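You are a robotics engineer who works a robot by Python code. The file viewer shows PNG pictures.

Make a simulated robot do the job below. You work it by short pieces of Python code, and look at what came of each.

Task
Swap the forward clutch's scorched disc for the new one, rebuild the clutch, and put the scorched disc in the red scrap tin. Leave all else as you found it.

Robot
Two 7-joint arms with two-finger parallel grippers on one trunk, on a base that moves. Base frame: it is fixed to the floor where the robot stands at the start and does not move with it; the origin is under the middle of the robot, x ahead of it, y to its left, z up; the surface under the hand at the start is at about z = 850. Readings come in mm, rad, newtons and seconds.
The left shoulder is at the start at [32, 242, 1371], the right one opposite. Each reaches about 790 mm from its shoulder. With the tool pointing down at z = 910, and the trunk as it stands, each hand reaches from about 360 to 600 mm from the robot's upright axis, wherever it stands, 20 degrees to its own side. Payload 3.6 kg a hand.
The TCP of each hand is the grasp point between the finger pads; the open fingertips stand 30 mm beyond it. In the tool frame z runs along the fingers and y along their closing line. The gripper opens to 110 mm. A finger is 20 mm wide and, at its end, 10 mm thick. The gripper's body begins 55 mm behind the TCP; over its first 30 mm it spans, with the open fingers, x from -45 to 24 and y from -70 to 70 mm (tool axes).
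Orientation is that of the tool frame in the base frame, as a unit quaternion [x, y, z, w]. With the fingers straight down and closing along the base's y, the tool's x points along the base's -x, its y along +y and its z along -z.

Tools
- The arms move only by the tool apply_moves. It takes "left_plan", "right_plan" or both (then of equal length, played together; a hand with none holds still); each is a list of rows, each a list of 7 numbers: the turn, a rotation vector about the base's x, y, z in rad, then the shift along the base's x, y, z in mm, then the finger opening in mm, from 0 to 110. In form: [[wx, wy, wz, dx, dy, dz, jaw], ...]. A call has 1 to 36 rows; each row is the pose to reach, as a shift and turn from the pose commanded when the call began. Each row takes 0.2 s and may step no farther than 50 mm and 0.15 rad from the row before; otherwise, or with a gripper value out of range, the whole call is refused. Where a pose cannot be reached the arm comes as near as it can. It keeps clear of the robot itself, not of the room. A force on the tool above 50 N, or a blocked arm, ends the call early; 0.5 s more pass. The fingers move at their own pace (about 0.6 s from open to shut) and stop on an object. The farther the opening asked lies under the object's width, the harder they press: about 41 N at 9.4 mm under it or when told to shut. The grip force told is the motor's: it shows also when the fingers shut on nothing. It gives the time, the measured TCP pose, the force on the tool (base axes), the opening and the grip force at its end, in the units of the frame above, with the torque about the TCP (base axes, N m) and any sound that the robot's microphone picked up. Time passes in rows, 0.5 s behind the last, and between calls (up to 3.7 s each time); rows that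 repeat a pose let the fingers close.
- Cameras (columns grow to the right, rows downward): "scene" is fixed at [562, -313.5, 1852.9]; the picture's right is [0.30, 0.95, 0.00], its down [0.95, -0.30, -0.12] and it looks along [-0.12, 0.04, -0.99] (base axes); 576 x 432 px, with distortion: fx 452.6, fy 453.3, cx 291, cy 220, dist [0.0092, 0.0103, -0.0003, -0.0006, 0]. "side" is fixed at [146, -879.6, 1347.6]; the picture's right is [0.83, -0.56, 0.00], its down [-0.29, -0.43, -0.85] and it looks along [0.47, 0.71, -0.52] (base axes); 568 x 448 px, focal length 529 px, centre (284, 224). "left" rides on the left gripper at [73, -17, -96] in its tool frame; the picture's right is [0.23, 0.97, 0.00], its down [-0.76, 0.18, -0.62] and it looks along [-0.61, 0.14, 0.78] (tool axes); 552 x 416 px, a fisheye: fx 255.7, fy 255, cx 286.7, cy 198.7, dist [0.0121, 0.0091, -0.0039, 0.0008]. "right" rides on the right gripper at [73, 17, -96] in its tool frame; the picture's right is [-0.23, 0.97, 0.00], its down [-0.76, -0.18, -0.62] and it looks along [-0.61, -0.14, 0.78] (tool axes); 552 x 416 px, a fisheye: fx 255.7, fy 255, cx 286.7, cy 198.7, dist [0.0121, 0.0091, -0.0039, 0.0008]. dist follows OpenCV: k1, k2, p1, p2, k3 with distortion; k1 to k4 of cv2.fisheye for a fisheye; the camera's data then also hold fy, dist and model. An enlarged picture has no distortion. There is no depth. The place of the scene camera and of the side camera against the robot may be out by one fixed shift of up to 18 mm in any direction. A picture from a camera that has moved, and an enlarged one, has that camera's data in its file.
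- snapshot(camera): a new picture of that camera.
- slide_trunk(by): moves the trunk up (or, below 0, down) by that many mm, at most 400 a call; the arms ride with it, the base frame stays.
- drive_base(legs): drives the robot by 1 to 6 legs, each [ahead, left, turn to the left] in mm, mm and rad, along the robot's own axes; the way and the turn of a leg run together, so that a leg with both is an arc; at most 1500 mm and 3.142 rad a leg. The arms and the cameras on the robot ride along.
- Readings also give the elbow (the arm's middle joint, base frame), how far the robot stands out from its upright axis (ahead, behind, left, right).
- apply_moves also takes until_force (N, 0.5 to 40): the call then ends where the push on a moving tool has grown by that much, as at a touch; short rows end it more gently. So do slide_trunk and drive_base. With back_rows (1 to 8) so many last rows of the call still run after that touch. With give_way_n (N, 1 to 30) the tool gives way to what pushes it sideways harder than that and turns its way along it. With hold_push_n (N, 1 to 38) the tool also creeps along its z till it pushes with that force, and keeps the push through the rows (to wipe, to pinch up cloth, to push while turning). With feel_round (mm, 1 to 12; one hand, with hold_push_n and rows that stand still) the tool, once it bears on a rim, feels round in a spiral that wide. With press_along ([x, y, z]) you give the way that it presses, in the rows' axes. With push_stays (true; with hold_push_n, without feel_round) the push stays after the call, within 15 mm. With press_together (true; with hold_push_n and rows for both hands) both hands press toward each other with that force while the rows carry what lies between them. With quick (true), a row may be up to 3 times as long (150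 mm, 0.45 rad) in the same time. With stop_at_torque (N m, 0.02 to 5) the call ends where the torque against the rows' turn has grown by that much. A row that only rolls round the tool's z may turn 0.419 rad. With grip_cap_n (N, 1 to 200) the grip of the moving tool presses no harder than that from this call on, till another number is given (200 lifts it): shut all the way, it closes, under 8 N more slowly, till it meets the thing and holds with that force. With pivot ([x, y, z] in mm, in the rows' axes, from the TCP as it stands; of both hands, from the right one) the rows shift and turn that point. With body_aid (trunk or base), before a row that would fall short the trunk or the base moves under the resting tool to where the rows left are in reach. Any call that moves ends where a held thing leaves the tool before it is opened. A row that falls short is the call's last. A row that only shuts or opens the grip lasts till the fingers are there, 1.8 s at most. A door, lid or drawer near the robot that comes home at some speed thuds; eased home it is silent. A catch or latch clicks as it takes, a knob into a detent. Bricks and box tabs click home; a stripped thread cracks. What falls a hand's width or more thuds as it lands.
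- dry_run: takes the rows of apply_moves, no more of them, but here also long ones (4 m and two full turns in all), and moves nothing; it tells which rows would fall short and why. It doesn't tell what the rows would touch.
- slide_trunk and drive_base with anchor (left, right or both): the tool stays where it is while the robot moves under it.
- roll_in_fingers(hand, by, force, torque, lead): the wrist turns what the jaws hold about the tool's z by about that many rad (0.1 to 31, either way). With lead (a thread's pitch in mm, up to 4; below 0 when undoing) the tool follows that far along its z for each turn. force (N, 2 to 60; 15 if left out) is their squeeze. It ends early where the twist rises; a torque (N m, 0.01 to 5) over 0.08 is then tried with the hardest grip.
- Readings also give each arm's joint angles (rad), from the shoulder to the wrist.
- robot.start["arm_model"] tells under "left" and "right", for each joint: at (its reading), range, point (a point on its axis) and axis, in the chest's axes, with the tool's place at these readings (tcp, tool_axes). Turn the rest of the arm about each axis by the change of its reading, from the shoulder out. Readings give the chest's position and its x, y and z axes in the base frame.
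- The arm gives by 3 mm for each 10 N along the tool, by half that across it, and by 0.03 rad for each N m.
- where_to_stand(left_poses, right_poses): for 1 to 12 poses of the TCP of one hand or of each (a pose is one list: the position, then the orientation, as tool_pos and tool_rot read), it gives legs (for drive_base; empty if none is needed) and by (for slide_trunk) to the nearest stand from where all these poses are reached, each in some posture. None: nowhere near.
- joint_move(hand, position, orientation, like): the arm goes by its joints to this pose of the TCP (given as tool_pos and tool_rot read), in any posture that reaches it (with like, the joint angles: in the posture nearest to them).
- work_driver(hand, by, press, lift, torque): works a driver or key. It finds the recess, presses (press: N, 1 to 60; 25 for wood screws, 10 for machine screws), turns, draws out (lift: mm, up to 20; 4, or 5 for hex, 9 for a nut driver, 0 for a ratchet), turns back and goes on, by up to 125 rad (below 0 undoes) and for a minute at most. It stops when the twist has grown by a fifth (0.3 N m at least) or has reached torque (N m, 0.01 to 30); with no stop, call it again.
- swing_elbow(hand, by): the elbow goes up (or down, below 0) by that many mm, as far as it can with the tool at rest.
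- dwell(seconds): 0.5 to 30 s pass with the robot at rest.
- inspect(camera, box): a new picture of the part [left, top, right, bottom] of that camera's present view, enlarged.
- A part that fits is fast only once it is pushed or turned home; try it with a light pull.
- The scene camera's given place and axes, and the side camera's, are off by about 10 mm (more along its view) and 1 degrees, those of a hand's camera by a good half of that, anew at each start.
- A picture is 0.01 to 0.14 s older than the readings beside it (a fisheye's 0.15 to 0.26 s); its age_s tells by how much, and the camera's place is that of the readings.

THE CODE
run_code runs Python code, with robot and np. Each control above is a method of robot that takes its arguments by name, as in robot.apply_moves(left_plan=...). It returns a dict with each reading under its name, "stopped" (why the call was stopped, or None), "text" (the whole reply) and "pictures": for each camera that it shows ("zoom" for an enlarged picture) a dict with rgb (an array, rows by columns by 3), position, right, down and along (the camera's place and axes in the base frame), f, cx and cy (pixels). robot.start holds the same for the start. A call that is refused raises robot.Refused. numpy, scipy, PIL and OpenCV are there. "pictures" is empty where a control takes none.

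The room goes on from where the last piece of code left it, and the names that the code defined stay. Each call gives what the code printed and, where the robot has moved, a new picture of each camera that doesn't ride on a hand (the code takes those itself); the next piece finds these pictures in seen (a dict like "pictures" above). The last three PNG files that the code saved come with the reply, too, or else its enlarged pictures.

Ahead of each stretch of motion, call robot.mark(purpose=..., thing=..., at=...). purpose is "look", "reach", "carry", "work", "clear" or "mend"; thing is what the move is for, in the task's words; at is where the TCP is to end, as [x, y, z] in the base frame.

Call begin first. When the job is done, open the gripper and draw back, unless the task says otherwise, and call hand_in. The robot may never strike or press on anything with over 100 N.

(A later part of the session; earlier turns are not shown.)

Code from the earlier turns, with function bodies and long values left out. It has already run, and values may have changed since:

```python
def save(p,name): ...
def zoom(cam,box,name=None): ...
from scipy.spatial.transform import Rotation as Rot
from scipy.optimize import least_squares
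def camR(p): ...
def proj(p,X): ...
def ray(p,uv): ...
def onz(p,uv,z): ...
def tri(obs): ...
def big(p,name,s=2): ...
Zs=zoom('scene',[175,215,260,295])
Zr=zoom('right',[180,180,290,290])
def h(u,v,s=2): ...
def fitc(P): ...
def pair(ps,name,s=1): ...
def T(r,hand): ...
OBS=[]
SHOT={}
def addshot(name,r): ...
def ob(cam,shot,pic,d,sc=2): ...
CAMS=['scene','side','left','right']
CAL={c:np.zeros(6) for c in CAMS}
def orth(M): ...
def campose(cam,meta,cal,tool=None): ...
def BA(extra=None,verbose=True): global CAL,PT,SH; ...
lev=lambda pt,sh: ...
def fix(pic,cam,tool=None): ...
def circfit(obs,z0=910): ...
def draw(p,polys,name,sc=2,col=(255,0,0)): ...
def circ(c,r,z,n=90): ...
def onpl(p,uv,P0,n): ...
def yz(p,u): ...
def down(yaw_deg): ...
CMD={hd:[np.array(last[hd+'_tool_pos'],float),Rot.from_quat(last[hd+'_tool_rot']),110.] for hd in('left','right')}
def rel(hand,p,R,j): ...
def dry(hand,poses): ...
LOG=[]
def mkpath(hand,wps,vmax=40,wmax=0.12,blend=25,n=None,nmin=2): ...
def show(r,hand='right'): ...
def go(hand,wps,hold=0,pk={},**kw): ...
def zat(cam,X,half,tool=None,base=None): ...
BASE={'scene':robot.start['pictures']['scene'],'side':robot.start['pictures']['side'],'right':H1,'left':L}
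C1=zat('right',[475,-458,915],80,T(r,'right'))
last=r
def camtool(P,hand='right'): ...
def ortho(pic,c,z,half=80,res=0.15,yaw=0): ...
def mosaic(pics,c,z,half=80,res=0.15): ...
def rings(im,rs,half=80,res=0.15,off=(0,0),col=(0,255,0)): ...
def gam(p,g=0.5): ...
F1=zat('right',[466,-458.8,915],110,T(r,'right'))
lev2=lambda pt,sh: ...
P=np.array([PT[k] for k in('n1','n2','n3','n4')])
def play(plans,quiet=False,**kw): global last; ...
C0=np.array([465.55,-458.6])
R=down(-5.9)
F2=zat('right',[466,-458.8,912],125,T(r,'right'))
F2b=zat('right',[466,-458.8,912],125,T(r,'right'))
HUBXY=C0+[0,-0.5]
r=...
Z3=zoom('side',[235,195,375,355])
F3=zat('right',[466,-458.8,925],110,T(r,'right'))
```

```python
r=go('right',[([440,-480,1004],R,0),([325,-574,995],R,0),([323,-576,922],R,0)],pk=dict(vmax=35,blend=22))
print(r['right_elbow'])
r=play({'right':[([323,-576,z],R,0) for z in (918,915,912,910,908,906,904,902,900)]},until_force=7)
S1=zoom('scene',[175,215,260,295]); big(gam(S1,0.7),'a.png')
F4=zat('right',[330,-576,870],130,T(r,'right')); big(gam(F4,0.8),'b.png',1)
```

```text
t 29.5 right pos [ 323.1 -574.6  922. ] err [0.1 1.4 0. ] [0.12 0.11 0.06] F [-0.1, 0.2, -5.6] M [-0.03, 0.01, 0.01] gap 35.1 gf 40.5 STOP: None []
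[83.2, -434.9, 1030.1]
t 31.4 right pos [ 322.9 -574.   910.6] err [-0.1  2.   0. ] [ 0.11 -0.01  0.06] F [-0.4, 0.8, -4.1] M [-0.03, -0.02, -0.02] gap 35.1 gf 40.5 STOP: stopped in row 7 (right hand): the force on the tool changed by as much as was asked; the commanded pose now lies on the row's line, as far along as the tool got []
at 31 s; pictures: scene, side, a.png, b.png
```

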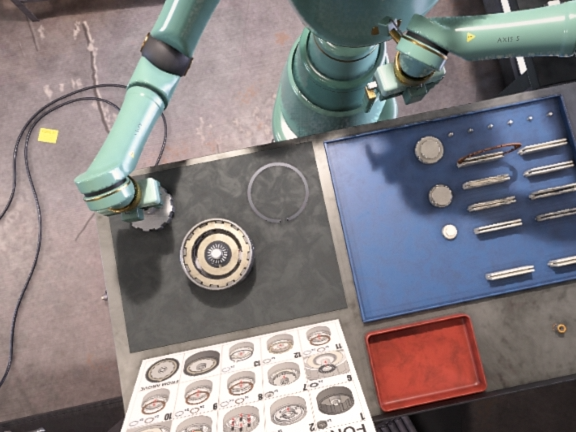

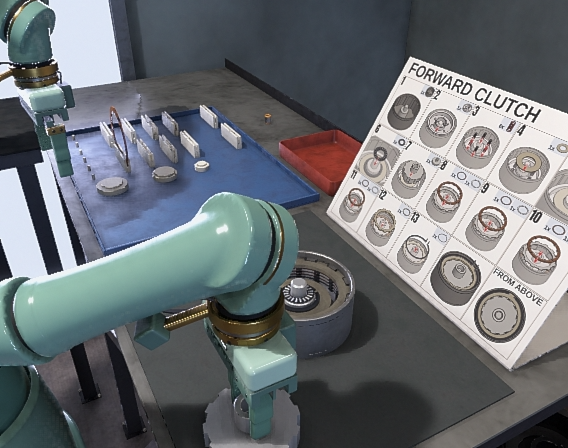

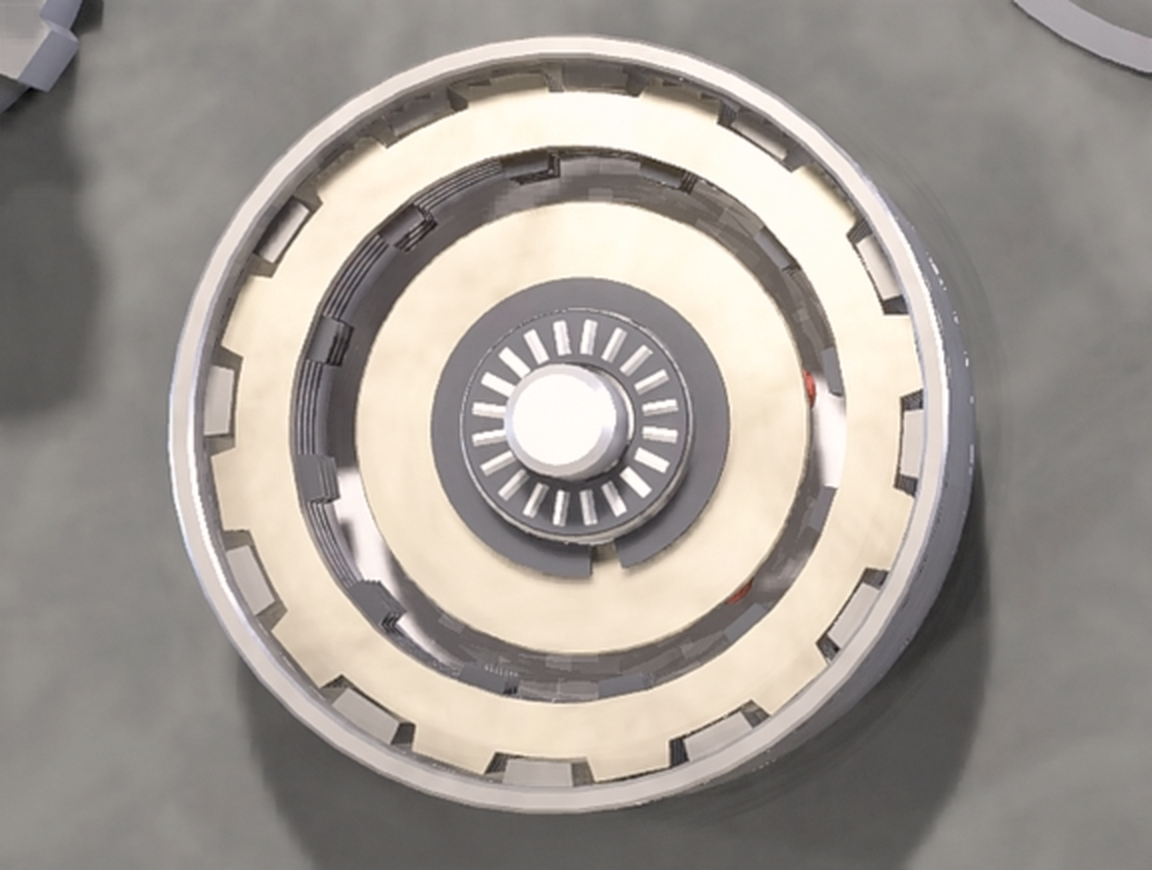

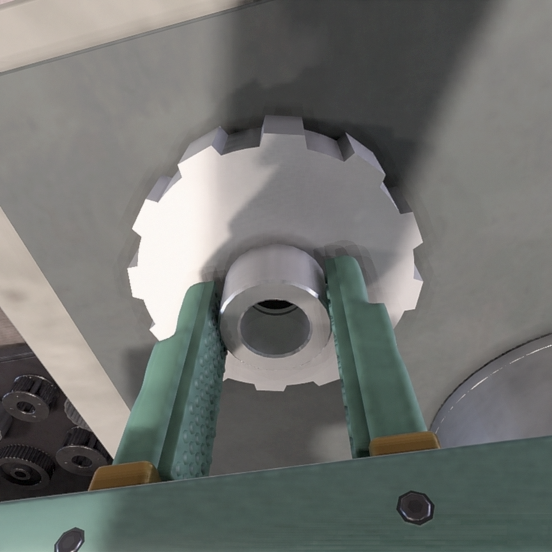

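```python
CMD['right'][0]=CMD['right'][0]+[0.3,1.4,0.3]
HUBXY=HUBXY+[0.3,1.4]; HUBPOSE=(CMD['right'][0].copy(),CMD['right'][1])
W1=zoom('side',[295,258,345,300]); big(gam(W1,0.7),'a.png')
W2=zoom('side',[300,262,325,282]); big(gam(W2,0.6),'b.png')
print(W1['f'],W2['f'])
```

```text
5646.5 8469.7
at 31 s; pictures: a.png, b.png
```

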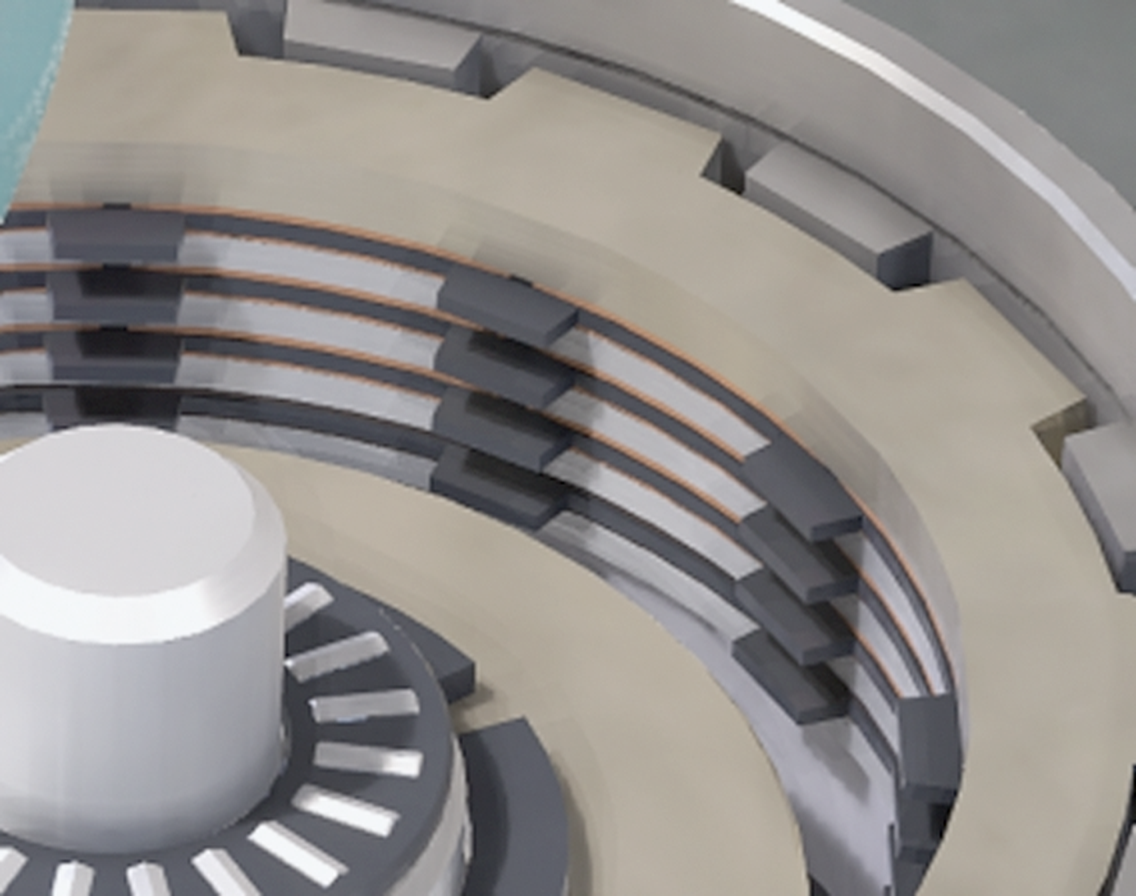

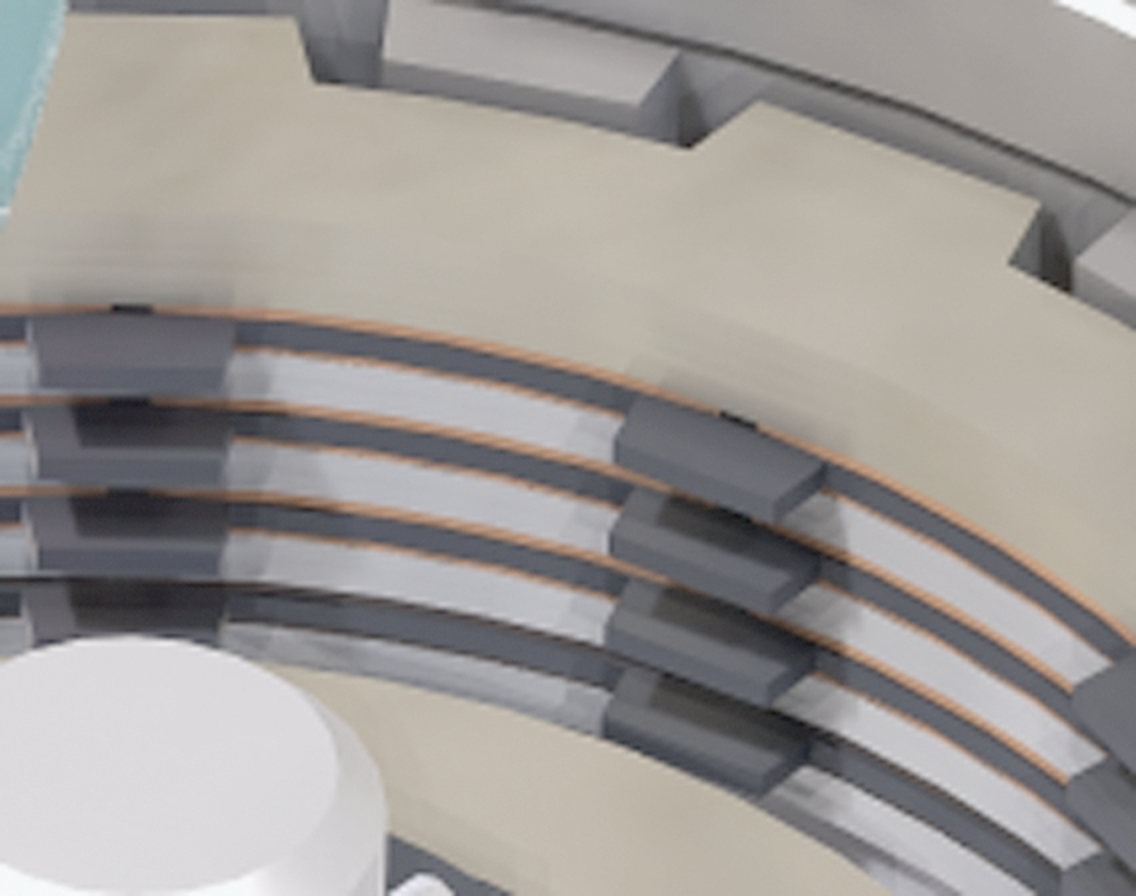

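```python
s1=fix(S1,'scene'); w1=fix(W1,'side'); w2=fix(W2,'side')
print('PP in',circfit([(s1,[(290,430),(575,147),(570,702),(846,420),(370,232),(770,228)]),(w1,[(100,143),(370,170),(600,245),(800,385),(930,540)])]))
print('retainer',circfit([(s1,[(356,425),(585,201),(585,654),(810,425),(420,270),(745,585),(745,270),(420,582)]),(w1,[(260,449),(430,488),(550,540),(700,650),(790,790),(808,880)])],885))
print('small ring',circfit([(s1,[(431,428),(580,278),(731,428),(475,535),(686,322)]),(w1,[(290,560),(400,610),(473,662),(528,718),(568,850)])],887))
print('bearing',circfit([(s1,[(461,422),(575,308),(689,422),(575,536)]),(w1,[(380,608),(440,690),(452,750),(420,850)])],895))
print('shaft top',tri([(s1,h(556,418)),(w1,h(112,510))]))
def oncyl(p,uv,c,R_):
    o,d=ray(p,uv); a=d[0]**2+d[1]**2; b=2*((o[:2]-c)@d[:2]); cc=((o[:2]-c)**2).sum()-R_**2
    t=(-b+np.sqrt(b*b-4*a*cc))/(2*a); return o+t*d
cs=circfit([(s1,[(290,430),(575,147),(570,702),(846,420),(370,232),(770,228)]),(w1,[(100,143),(370,170),(600,245),(800,385),(930,540)])])[0]
col=W2['rgb'][:,150].astype(int)
for v in range(100,335,3): print(v,col[v],oncyl(w2,(150,v),cs[:2],cs[3])[2].round(2),end=' | ')
```

```text
PP in (array([ 465.82, -458.79,  907.02,   52.32]), array([ 0.1, -0.3,  0.1,  0.1,  0.1,  0.1, -0.1,  0.2,  0.3, -0.6,  0. ]))
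retainer (array([ 465.86, -458.79,  890.11,   43.42]), array([ 0.1, -0. , -0.1,  0.2,  0.5,  0.3, -0.5, -0.8, -0.4,  0.1,  0.2,
        0.3,  0.2,  0. ]))
small ring (array([ 466.04, -458.76,  893.32,   28.45]), array([ 0.2, -0. ,  0.3,  0.1, -0.3,  0.3, -0.1, -0.3, -0. , -0.1]))
bearing (array([ 465.52, -458.49,  900.33,   21.62]), array([ 0. , -0. ,  0. ,  0. ,  0.1, -0.1, -0.1,  0.1]))
shaft top (array([ 465.56172934, -459.00740248,  918.57096505]), [0.1, 0.1])
100 [156 146 130] 908.29 | 103 [154 145 129] 907.96 | 106 [155 145 128] 907.64 | 109 [152 144 129] 907.32 | 112 [147 139 127] 906.99 | 115 [147 140 127] 906.67 | 118 [147 139 127] 906.35 | 121 [148 141 130] 906.02 | 124 [148 139 128] 905.7 | 127 [145 139 127] 905.38 | 130 [145 138 126] 905.05 | 133 [144 137 124] 904.73 | 136 [145 137 125] 904.4 | 139 [144 136 125] 904.08 | 142 [146 139 127] 903.75 | 145 [144 136 125] 903.43 | 148 [145 138 125] 903.1 | 151 [143 138 125] 902.78 | 154 [143 130 115] 902.45 | 157 [146 108  84] 902.13 | 160 [102  74  62] 901.8 | 163 [53 50 55] 901.47 | 166 [47 50 58] 901.15 | 169 [48 50 58] 900.82 | 172 [44 47 58] 900.49 | 175 [61 51 50] 900.17 | 178 [125 107  98] 899.84 | 181 [150 151 159] 899.51 | 184 [150 150 159] 899.19 | 187 [148 151 158] 898.86 | 190 [144 147 152] 898.53 | 193 [148 149 156] 898.2 | 196 [147 148 156] 897.88 | 199 [147 146 153] 897.55 | 202 [146 122 111] 897.22 | 205 [117  81  63] 896.89 | 208 [61 53 53] 896.56 | 211 [41 45 52] 896.24 | 214 [43 45 53] 895.91 | 217 [41 45 52] 895.58 | 220 [49 43 45] 895.25 | 223 [92 74 65] 894.92 | 226 [114 114 115] 894.59 | 229 [122 122 126] 894.26 | 232 [121 120 125] 893.93 | 235 [117 118 123] 893.6 | 238 [120 118 123] 893.27 | 241 [121 120 125] 892.94 | 244 [118 119 125] 892.61 | 247 [117 105 101] 892.28 | 250 [88 55 37] 891.95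 | 253 [41 29 24] 891.62 | 256 [30 34 39] 891.29 | 259 [40 41 47] 890.96 | 262 [38 40 47] 890.63 | 265 [42 39 42] 890.3 | 268 [94 73 62] 889.97 | 271 [121 116 117] 889.63 | 274 [129 129 134] 889.3 | 277 [127 127 131] 888.97 | 280 [126 125 130] 888.64 | 283 [127 126 131] 888.31 | 286 [128 128 132] 887.97 | 289 [126 126 130] 887.64 | 292 [111 110 112] 887.31 | 295 [27 22 22] 886.98 | 298 [24 23 25] 886.64 | 301 [31 32 38] 886.31 | 304 [41 43 50] 885.98 | 307 [39 42 48] 885.64 | 310 [38 38 44] 885.31 | 313 [38 36 37] 884.98 | 316 [104 101 104] 884.64 | 319 [111 111 115] 884.31 | 322 [108 107 112] 883.97 | 325 [107 107 110] 883.64 | 328 [108 107 110] 883.31 | 331 [91 89 92] 882.97 | 334 [136 129 119] 882.64 |
at 31 s; pictures: none, as the robot has not moved
```

```python
robot.mark(purpose='clear',thing="clutch hub",at=[323,-575,985])
p,R,_=CMD['right']
r=play({'right':[(p,R,42),(p,R,52),(p+[0,0,8],R,56)]},quiet=True)
C0=np.array([465.85,-458.2])
robot.mark(purpose='reach',thing="plates above the scorched disc",at=[*C0,921])
R=down(-6.1)
r=go('right',[([325,-573,975],R,60),([455,-467,980],R,66),([*C0,958],R,66)],pk=dict(vmax=35,blend=20),hold=1)
```

```text
t 35.7 right pos [ 466.3 -455.2  958.2] err [0.4 3.  0.2] [-0.21  0.36 -0.21] F [-0.6, 0.1, 0.6] M [0.02, 0.02, -0.02] gap 65.5 gf 0.0 STOP: None []
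at 36 s; pictures: scene, side
```

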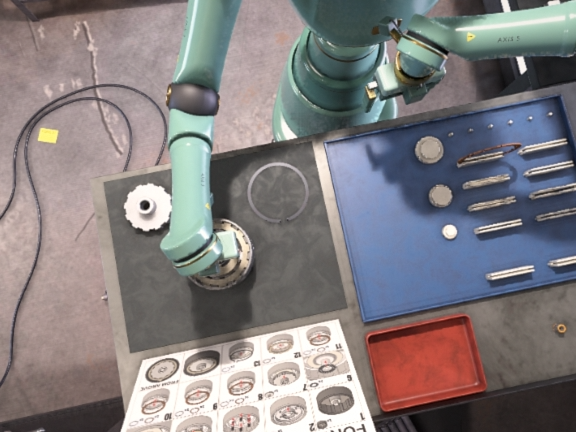

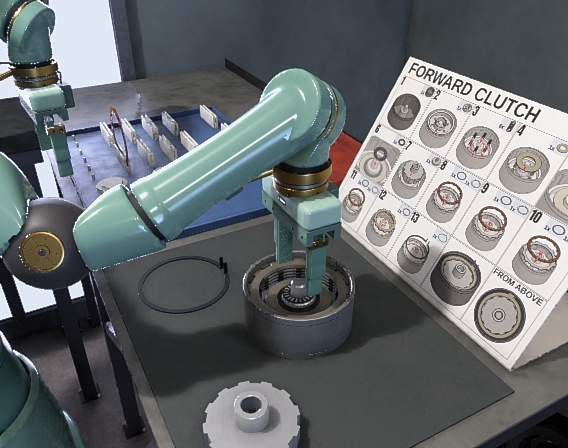

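```python
BASE['right']=robot.snapshot(camera='right')['pictures']['right']
K1=zat('right',[466,-458.4,900],105,T(last,'right')); big(gam(K1,0.7),'a.png'); print(camtool(K1)[0].round(1))
K2=zat('right',[512,-462,893],40,T(last,'right')); big(gam(K2,0.6),'b.png')
K3=zat('right',[420,-452,895],45,T(last,'right')); big(gam(K3,0.6),'c.png')
```

```text
[ 466.2 -458.6  956.6]
at 36 s; pictures: a.png, b.png, c.png
```

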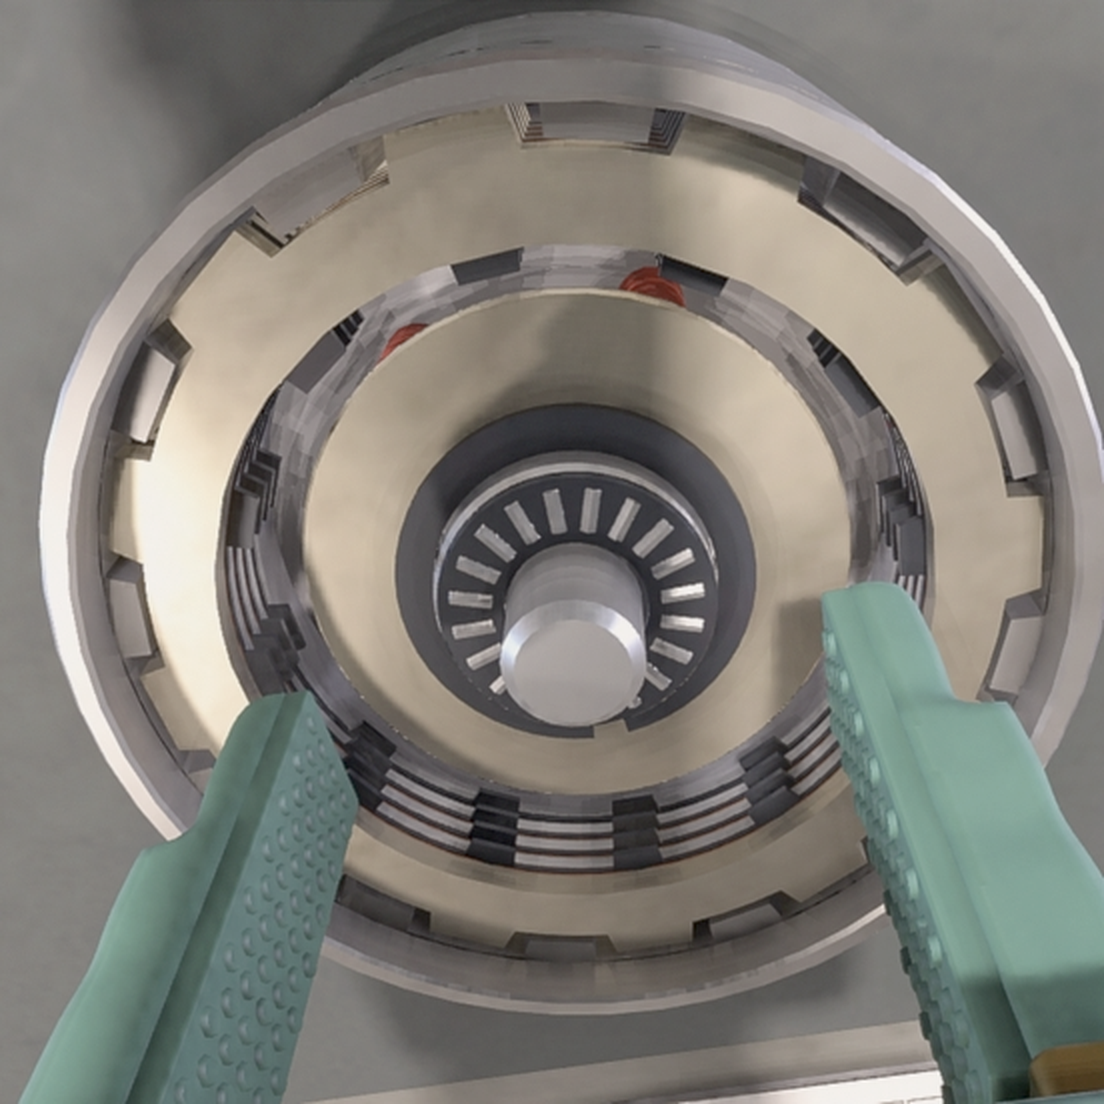

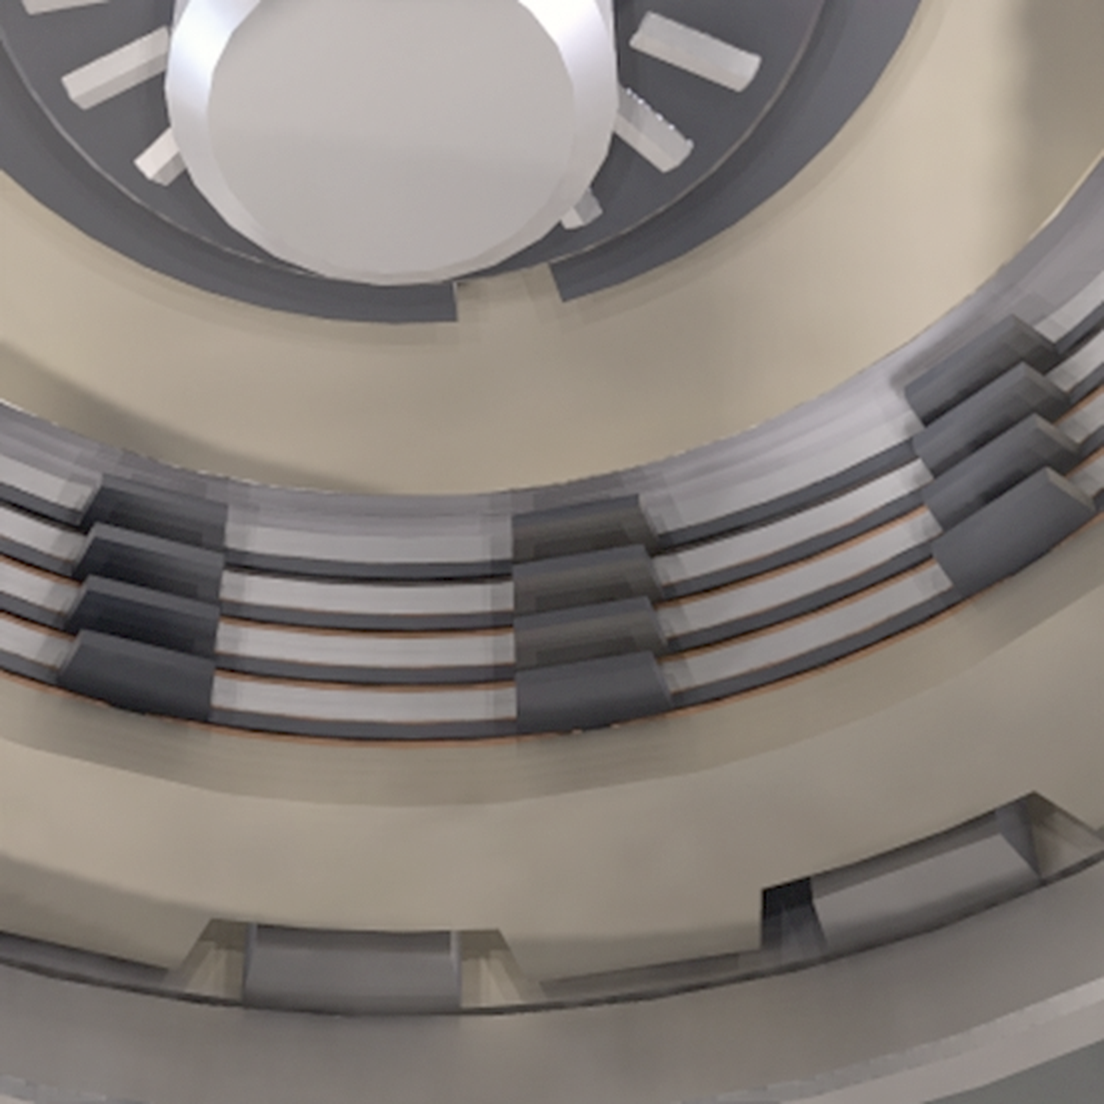

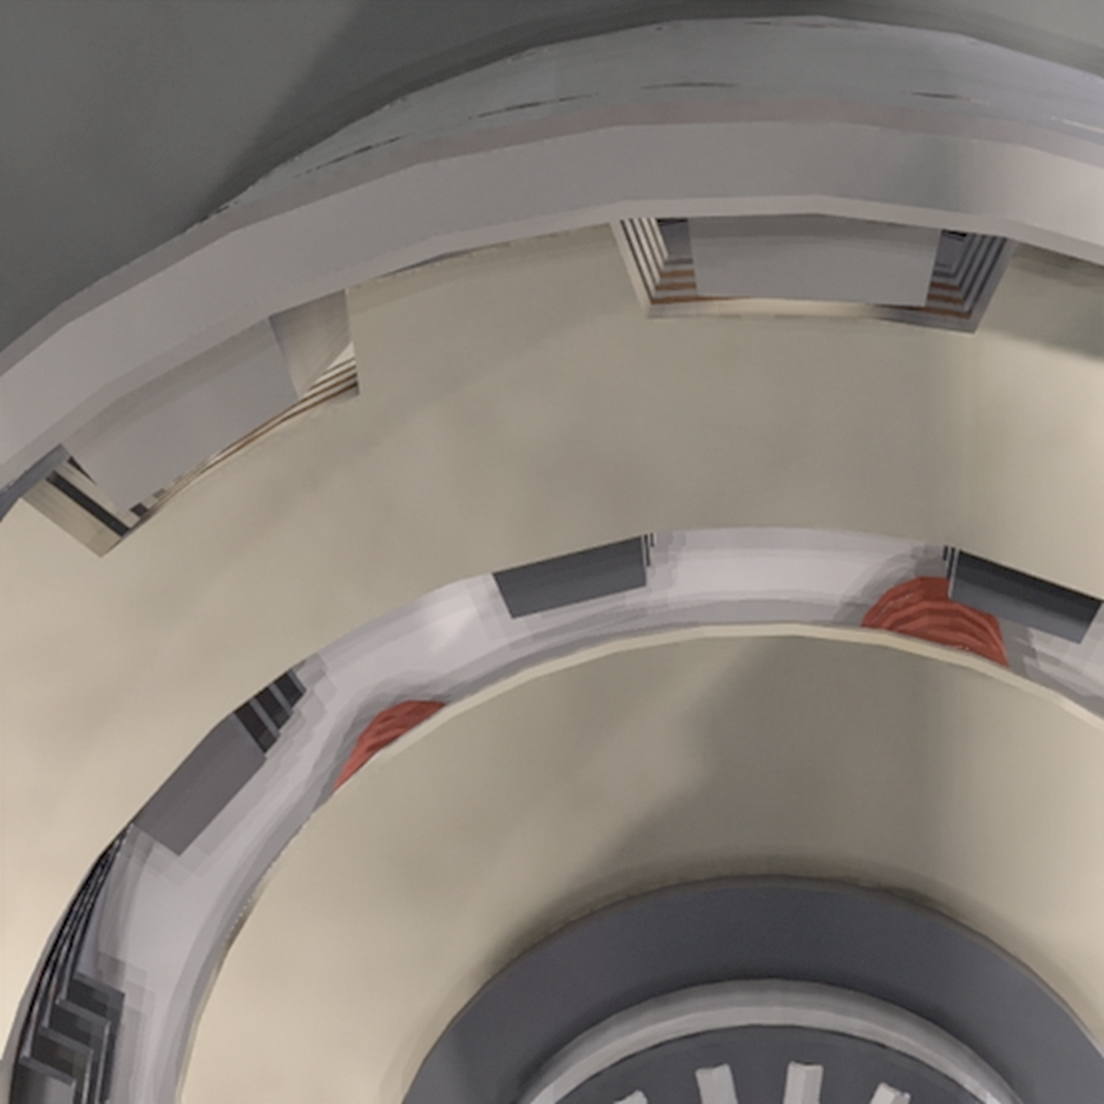

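```python
COBS=[]
def cob(cam,shot,pic,d,sc=2):
    meta={k:v for k,v in pic.items() if k!='rgb'}
    for n,us in d.items():
        COBS.append((cam,shot,meta,np.array([camR(meta)@ray(meta,h(*u,sc))[1] for u in us]),n))
addshot('s4',last); SHOT['s4']['right']=(np.array([466.1,-457.8,957.4]),camtool(K1)[1])
cob('right','s4',K1,{'ret':[(565,293),(303,570),(850,560),(560,793),(380,716),(770,722)],'ppin':[(570,245),(217,570),(934,570),(560,898),(330,320),(830,332)],'sring':[(396,575),(756,580),(570,738)]})
cob('right','s4',K2,{'ret':[(0,402),(180,467),(420,494),(700,450),(950,325)],'ppin':[(0,742),(200,789),(440,806),(700,775),(1000,660)],'sring':[(400,323),(200,285),(0,172),(700,242),(900,45)],'shaft':[(208,125),(400,270),(575,115),(265,222),(520,222)]})
cob('right','s4',K3,{'ret':[(750,634),(1000,675),(500,695),(250,905),(185,1080)],'ppin':[(770,527),(1000,560),(490,575),(250,700),(60,935)]})
cob('scene','s0',S1,{'ppin':[(290,430),(575,147),(570,702),(846,420),(370,232),(770,228)],'ret':[(356,425),(585,201),(585,654),(810,425),(420,270),(745,585),(745,270),(420,582)],'sring':[(431,428),(580,278),(731,428),(475,535),(686,322)]})
cob('side','s0',W1,{'ppin':[(100,143),(370,170),(600,245),(800,385),(930,540)],'ret':[(260,449),(430,488),(550,540),(700,650),(790,790),(808,880)],'sring':[(290,560),(400,610),(473,662),(528,718),(568,850)],'shaft':[(112,425),(254,510),(112,596),(0,463),(0,562)]})
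ob('right','s4',K1,{('f','right',1,-32.9):(306,691),('f','right',-1,-32.9):(359,801),('f','right',1,32.9):(821,595)})
ob('right','s4',K2,{'t1':(452,932),'t2':(253,925),'t3':(1003,832),'t4':(812,903)})
ob('scene','s0',S1,{'t1':(573,763),'t2':(505,758),'t3':(741,714),'t4':(686,740)})
cob('right','s3',F1,{'ppin':[(570,217),(228,520),(887,540),(560,819)]})
cob('right','s1',C1,{'ppin':[(545,88),(238,470),(854,470),(550,838)]})
CI0={'ret':[465.8,-458.8,890,43.4],'ppin':[465.8,-458.8,907,52.3],'sring':[465.8,-458.8,893,28.4],'shaft':[465.8,-458.8,918.5,8.5]}
def BA2(extra=None,verbose=True,shsig=0.8):
    global CAL,PT,SH,CI
    names=sorted({o[4] for o in OBS if isinstance(o[4],str)}); cn=sorted({o[4] for o in COBS})
    shots=sorted({(o[1],o[0]) for o in OBS+COBS if o[0] in('left','right')}|{(o[1],o[4][1]) for o in OBS if not isinstance(o[4],str)})
    x0=[np.concatenate([CAL[c] for c in CAMS]),np.array([10,30,0.])]
    for n in names:
        if n in PT: x0.append(PT[n]); continue
        A=np.zeros((3,3));b=np.zeros(3)
        for o in OBS:
            if o[4]==n:
                d=camR(o[2]).T@o[3];M=np.eye(3)-np.outer(d,d);A+=M;b+=M@o[2]['position']
        x0.append(np.linalg.solve(A+1e-6*np.eye(3),b))
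    x0+= [np.array(CI0[n],float) for n in cn]; x0.append(np.zeros(6*len(shots))); x0=np.concatenate(x0)
    def unpack(x):
        cal={c:x[6*i:6*i+6] for i,c in enumerate(CAMS)}; fg=x[24:27]
        pt={n:x[27+3*i:30+3*i] for i,n in enumerate(names)}; k=27+3*len(names)
        ci={n:x[k+4*i:k+4*i+4] for i,n in enumerate(cn)}; k+=4*len(cn); sh={}
        for i,(sn,hd) in enumerate(shots):
            e=x[k+6*i:k+6*i+6];p,Rm=SHOT[sn][hd]; sh[(sn,hd)]=(p+e[:3],Rot.from_rotvec(e[3:]).as_matrix()@Rm,e)
        return cal,fg,pt,sh,ci
    def res(x,show=False):
        cal,fg,pt,sh,ci=unpack(x);out=[];cache={}
        def cp(cam,sn,meta):
            k=(cam,sn if cam in('left','right') else 0)
            if k not in cache: cache[k]=campose(cam,meta,cal,sh[(sn,cam)][:2] if cam in('left','right') else None)
            return cache[k]
        for cam,sn,meta,dc,n in OBS:
            o,Rc=cp(cam,sn,meta)
            if isinstance(n,str):X=pt[n]
            else:
                p,Rm,_=sh[(sn,n[1])];X=p+Rm@np.array([n[2]*fg[0],n[3]+np.sign(n[3])*fg[2],fg[1]])
            c=Rc@(X-o); e=c-dc*(c@dc); sig=0.2+0.0003*np.linalg.norm(c)+(0 if isinstance(n,str) else 0.2); out+=list(e/sig)
            if show and np.linalg.norm(e)>show: print(cam,sn,n,round(np.linalg.norm(e),2))
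        for cam,sn,meta,ds,n in COBS:
            o,Rc=cp(cam,sn,meta); c=ci[n]; d=ds@Rc; X=o+d*((c[2]-o[2])/d[:,2])[:,None]; e=np.hypot(X[:,0]-c[0],X[:,1]-c[1])-c[3]
            out+=list(e/(0.2+0.0003*np.linalg.norm(c[:3]-o)))
            if show and np.abs(e).max()>show: print(cam,sn,n,e.round(1))
        for c in CAMS:
            st,sr=(8,0.012) if c in('scene','side') else (4,0.008)
            out+=list(cal[c][:3]/st)+list(cal[c][3:]/sr)
        out+=[(fg[0]-10)/0.7,(fg[1]-30)/0.3,fg[2]/0.7]
        for v in sh.values(): out+=list(v[2][:3]/shsig)+list(v[2][3:]/0.002)
        if extra: out+=extra(pt,sh,ci)
        return np.array(out)
    sol=least_squares(res,x0,loss='soft_l1',f_scale=1.5,x_scale='jac')
    CAL,fg,PT,SH,CI=unpack(sol.x)
    if verbose:
        res(sol.x,0.7); print('cost',round(sol.cost,1),'finger',fg.round(2))
        for c in CAMS: print(c,CAL[c][:3].round(1),np.degrees(CAL[c][3:]).round(2))
        for n in names: print(n,PT[n].round(1),end='; ')
        for n in cn: print('\n',n,CI[n].round(2),end='')
        for k,v in SH.items(): print('\n',k,v[0].round(1),v[2][:3].round(1),np.degrees(v[2][3:]).round(2),end='')
lev3=lambda pt,sh,ci:lev2(pt,sh)+[(pt[a][2]-pt['t1'][2])/0.25 for a in('t2','t3','t4')]+list((ci['ret'][:2]-ci['shaft'][:2])/0.2)+list((ci['sring'][:2]-ci['shaft'][:2])/0.2)
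BA2(lev3)
```

```text
scene s0 earR 0.72
right s0 ('f', 'right', -1, 55) 1.36
side s1 ('f', 'right', 1, 17.8) 0.96
side s1 ('f', 'right', -1, 17.8) 0.82
right s3 ('f', 'right', -1, -28) 1.22
side s3 ('f', 'right', 1, 28) 0.8
side s3 ('f', 'right', -1, 28) 1.18
right s0 n4 0.91
scene s0 t4 0.73
right s4 ppin [-0.  -0.3 -0.4  0.7  0.9  0.8]
scene s0 ret [ 0.3  0.3  0.1  0.5  0.7  0.6 -0.1 -0.7]
scene s0 sring [ 0.  -0.1  0.7  0.2 -0.1]
side s0 ppin [-0.5 -0.2 -0.1 -1.  -0.3]
cost 85.8 finger [ 9.63 29.98  0.9 ]
scene [ -4.6 -11.5 -15.7] [-0.16  0.13 -0.34]
side [ -1.6 -13.3   0.8] [ 0.81 -0.58 -0.14]
left [-1.9  4.6  6.3] [-0.2   0.18  0.39]
right [6.4 2.4 1. ] [0.21 0.25 0.82]
boss [ 466.2 -458.7  928.4]; earL [ 530.4 -457.   930.2]; earR [ 528.5 -473.4  930.1]; mat1 [ 283.8 -191.7  850.7]; n1 [ 515.4 -471.   906.5]; n2 [ 511.3 -482.3  906.4]; n3 [ 416.4 -445.5  906.6]; n4 [ 420.5 -434.4  906.5]; p1 [384.3  48.5 865.8]; p2 [488.7  37.1 865.9]; p3 [568.6  28.6 866. ]; pin1 [366.1 106.6 862.4]; pin2 [370.7 151.5 862.5]; t1 [ 526.9 -475.9  906.7]; t2 [ 522.6 -487.1  906.7]; t3 [ 528.6 -443.2  906.8]; t4 [ 530.4 -454.9  906.9]; 
 ppin [ 466.26 -458.73  907.09   52.36]
 ret [ 466.28 -458.67  889.96   43.16]
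 shaft [ 466.15 -458.67  917.94    8.31]
 sring [ 466.16 -458.71  893.26   28.33]
 ('s0', 'left') [ 284.   -23.2 1097.8] [ 0.2 -0.1  0.3] [-0.05  0.01  0.03]
 ('s0', 'right') [ 258.3 -319.6 1086. ] [-0.7 -0.6 -0.4] [-0.07 -0.07 -0.02]
 ('s1', 'right') [ 526.3 -464.3 1088.9] [-0.8  0.5  0. ] [ 0.08  0.12 -0.08]
 ('s2', 'right') [ 528.1 -464.8  990.8] [ 1.6  0.6 -0.1] [ 0.04 -0.03 -0.01]
 ('s3', 'right') [ 465.2 -460.2  965.8] [0.5 0.3 0.2] [-0.02 -0.05  0.01]
 ('s4', 'right') [ 465.9 -458.3  957.4] [-0.2 -0.5 -0. ] [-0.01  0.03  0.  ]
at 36 s; pictures: none, as the robot has not moved
```

```python
CMD['right'][0]=np.array([465.9,-458.3,957.5]); C0=np.array([466.2,-458.7])
R=down(-6.1)
r=play({'right':[([*C0,z],R,66) for z in (950,940,931,926)]})
r=play({'right':[([*C0,z],R,66) for z in (924,922.5,921.5,920.5,919.5,918.5,917.5,916.5)]},until_force=4)
print(CMD['right'][0])
K4=zat('right',[466,-458.4,895],125,T(last,'right')); big(gam(K4,0.7),'a.png'); print(camtool(K4)[0].round(1))
K5=zat('side',[466,-440,895],32); big(gam(K5,0.6),'b.png')
```

```text
t 36.9 right pos [ 466.8 -457.8  925.9] err [ 0.6  0.9 -0.1] [-0.22  0.24 -0.21] F [0.0, 0.4, -0.5] M [-0.01, 0.01, 0.0] gap 65.5 gf 0.1 STOP: None []
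t 38.8 right pos [ 466.9 -457.5  919.9] err [0.7 1.2 0. ] [-0.1   0.24 -0.21] F [0.6, -0.1, 1.9] M [0.02, -0.01, 0.0] gap 65.5 gf 0.0 STOP: stopped in row 7 (right hand): the force on the tool changed by as much as was asked; the commanded pose now lies on the row's line, as far along as the tool got []
[ 466.2 -458.7  919.9]
[ 465.2 -459.1  921. ]
at 39 s; pictures: scene, side, a.png, b.png
```

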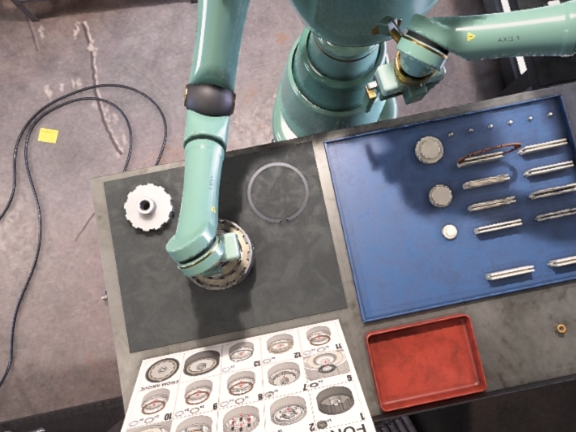

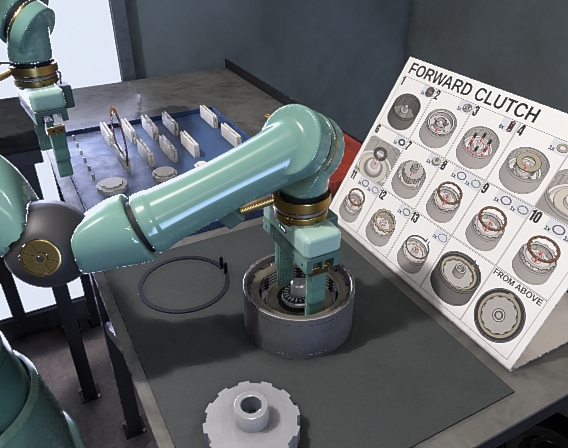

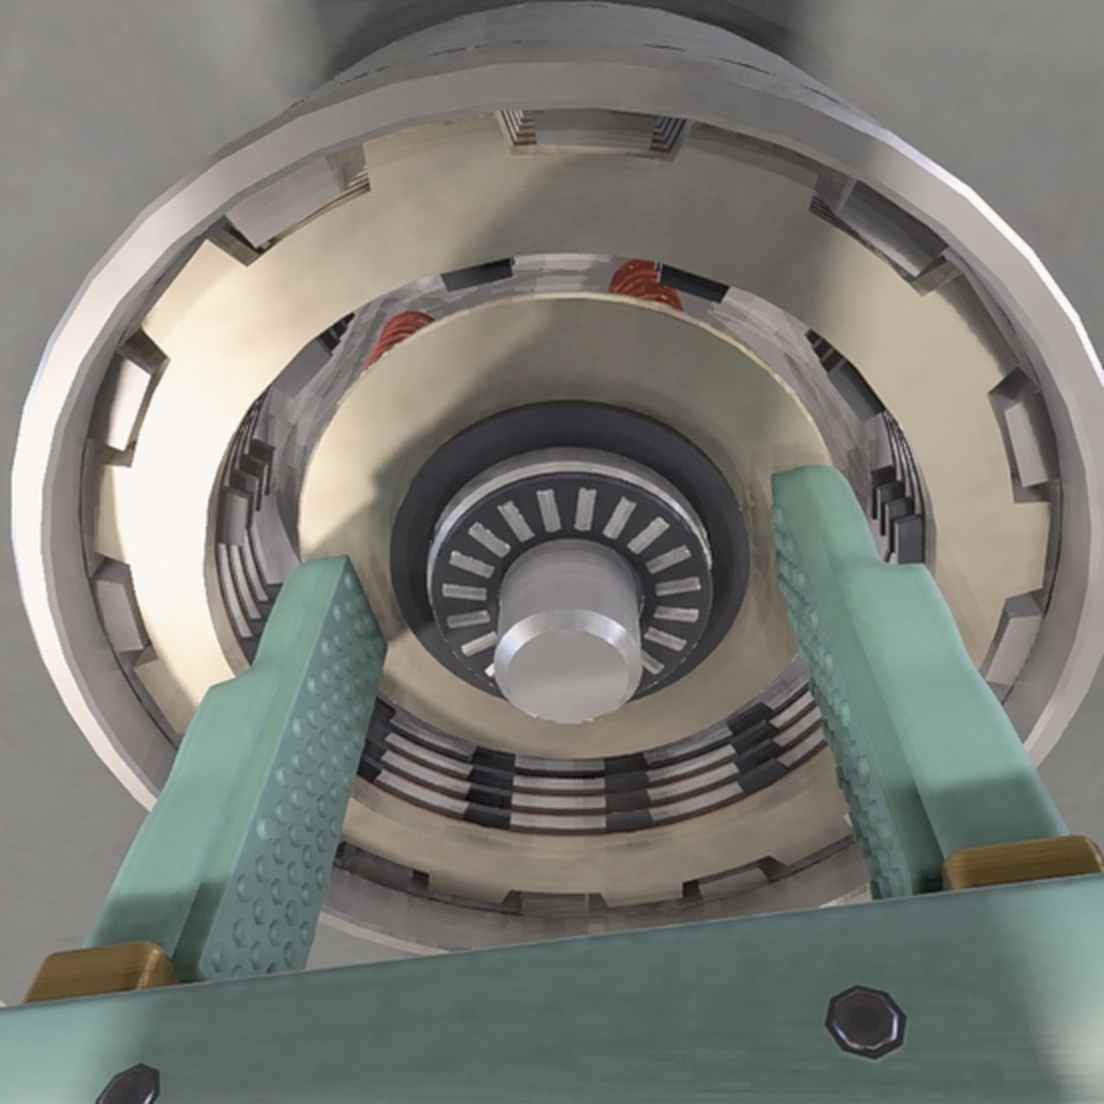

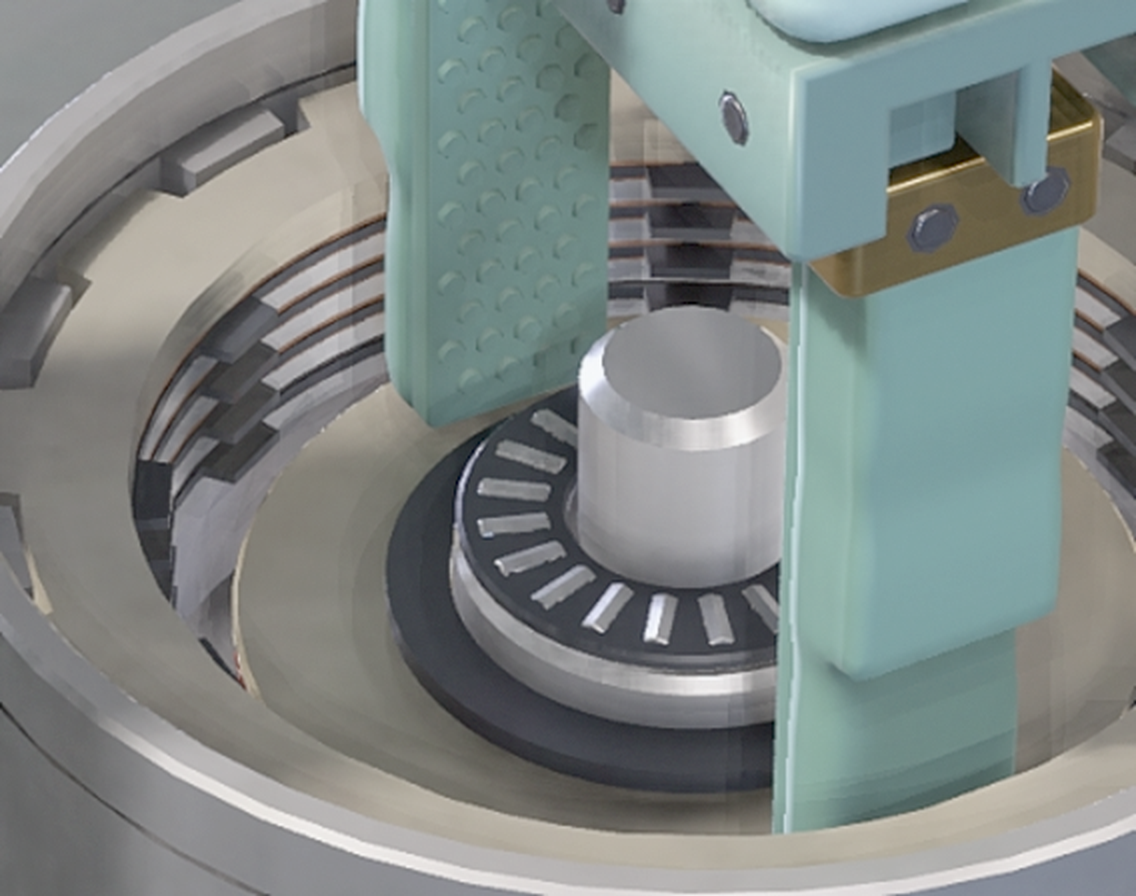

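```python
p,R,_=CMD['right']
r=play({'right':[(p,R,j) for j in (71,75,79,85)]})
K4=zat('right',[466,-458.4,895],125,T(last,'right')); big(gam(K4,0.7),'a.png')
K6=zat('right',[470,-410,896],40,T(last,'right'));K7=zat('right',[460,-506,896],40,T(last,'right')); pair([gam(K7,0.6),gam(K6,0.6)],'b.png',1.4)
```

```text
t 44.8 right pos [ 467.  -457.2  920. ] err [0.8 1.5 0.1] [ 0.01  0.23 -0.09] F [-0.7, 0.7, 1.4] M [0.02, 0.03, -0.02] gap 77.8 gf 0.1 STOP: None []
at 46 s; pictures: scene, side, a.png, b.png
```

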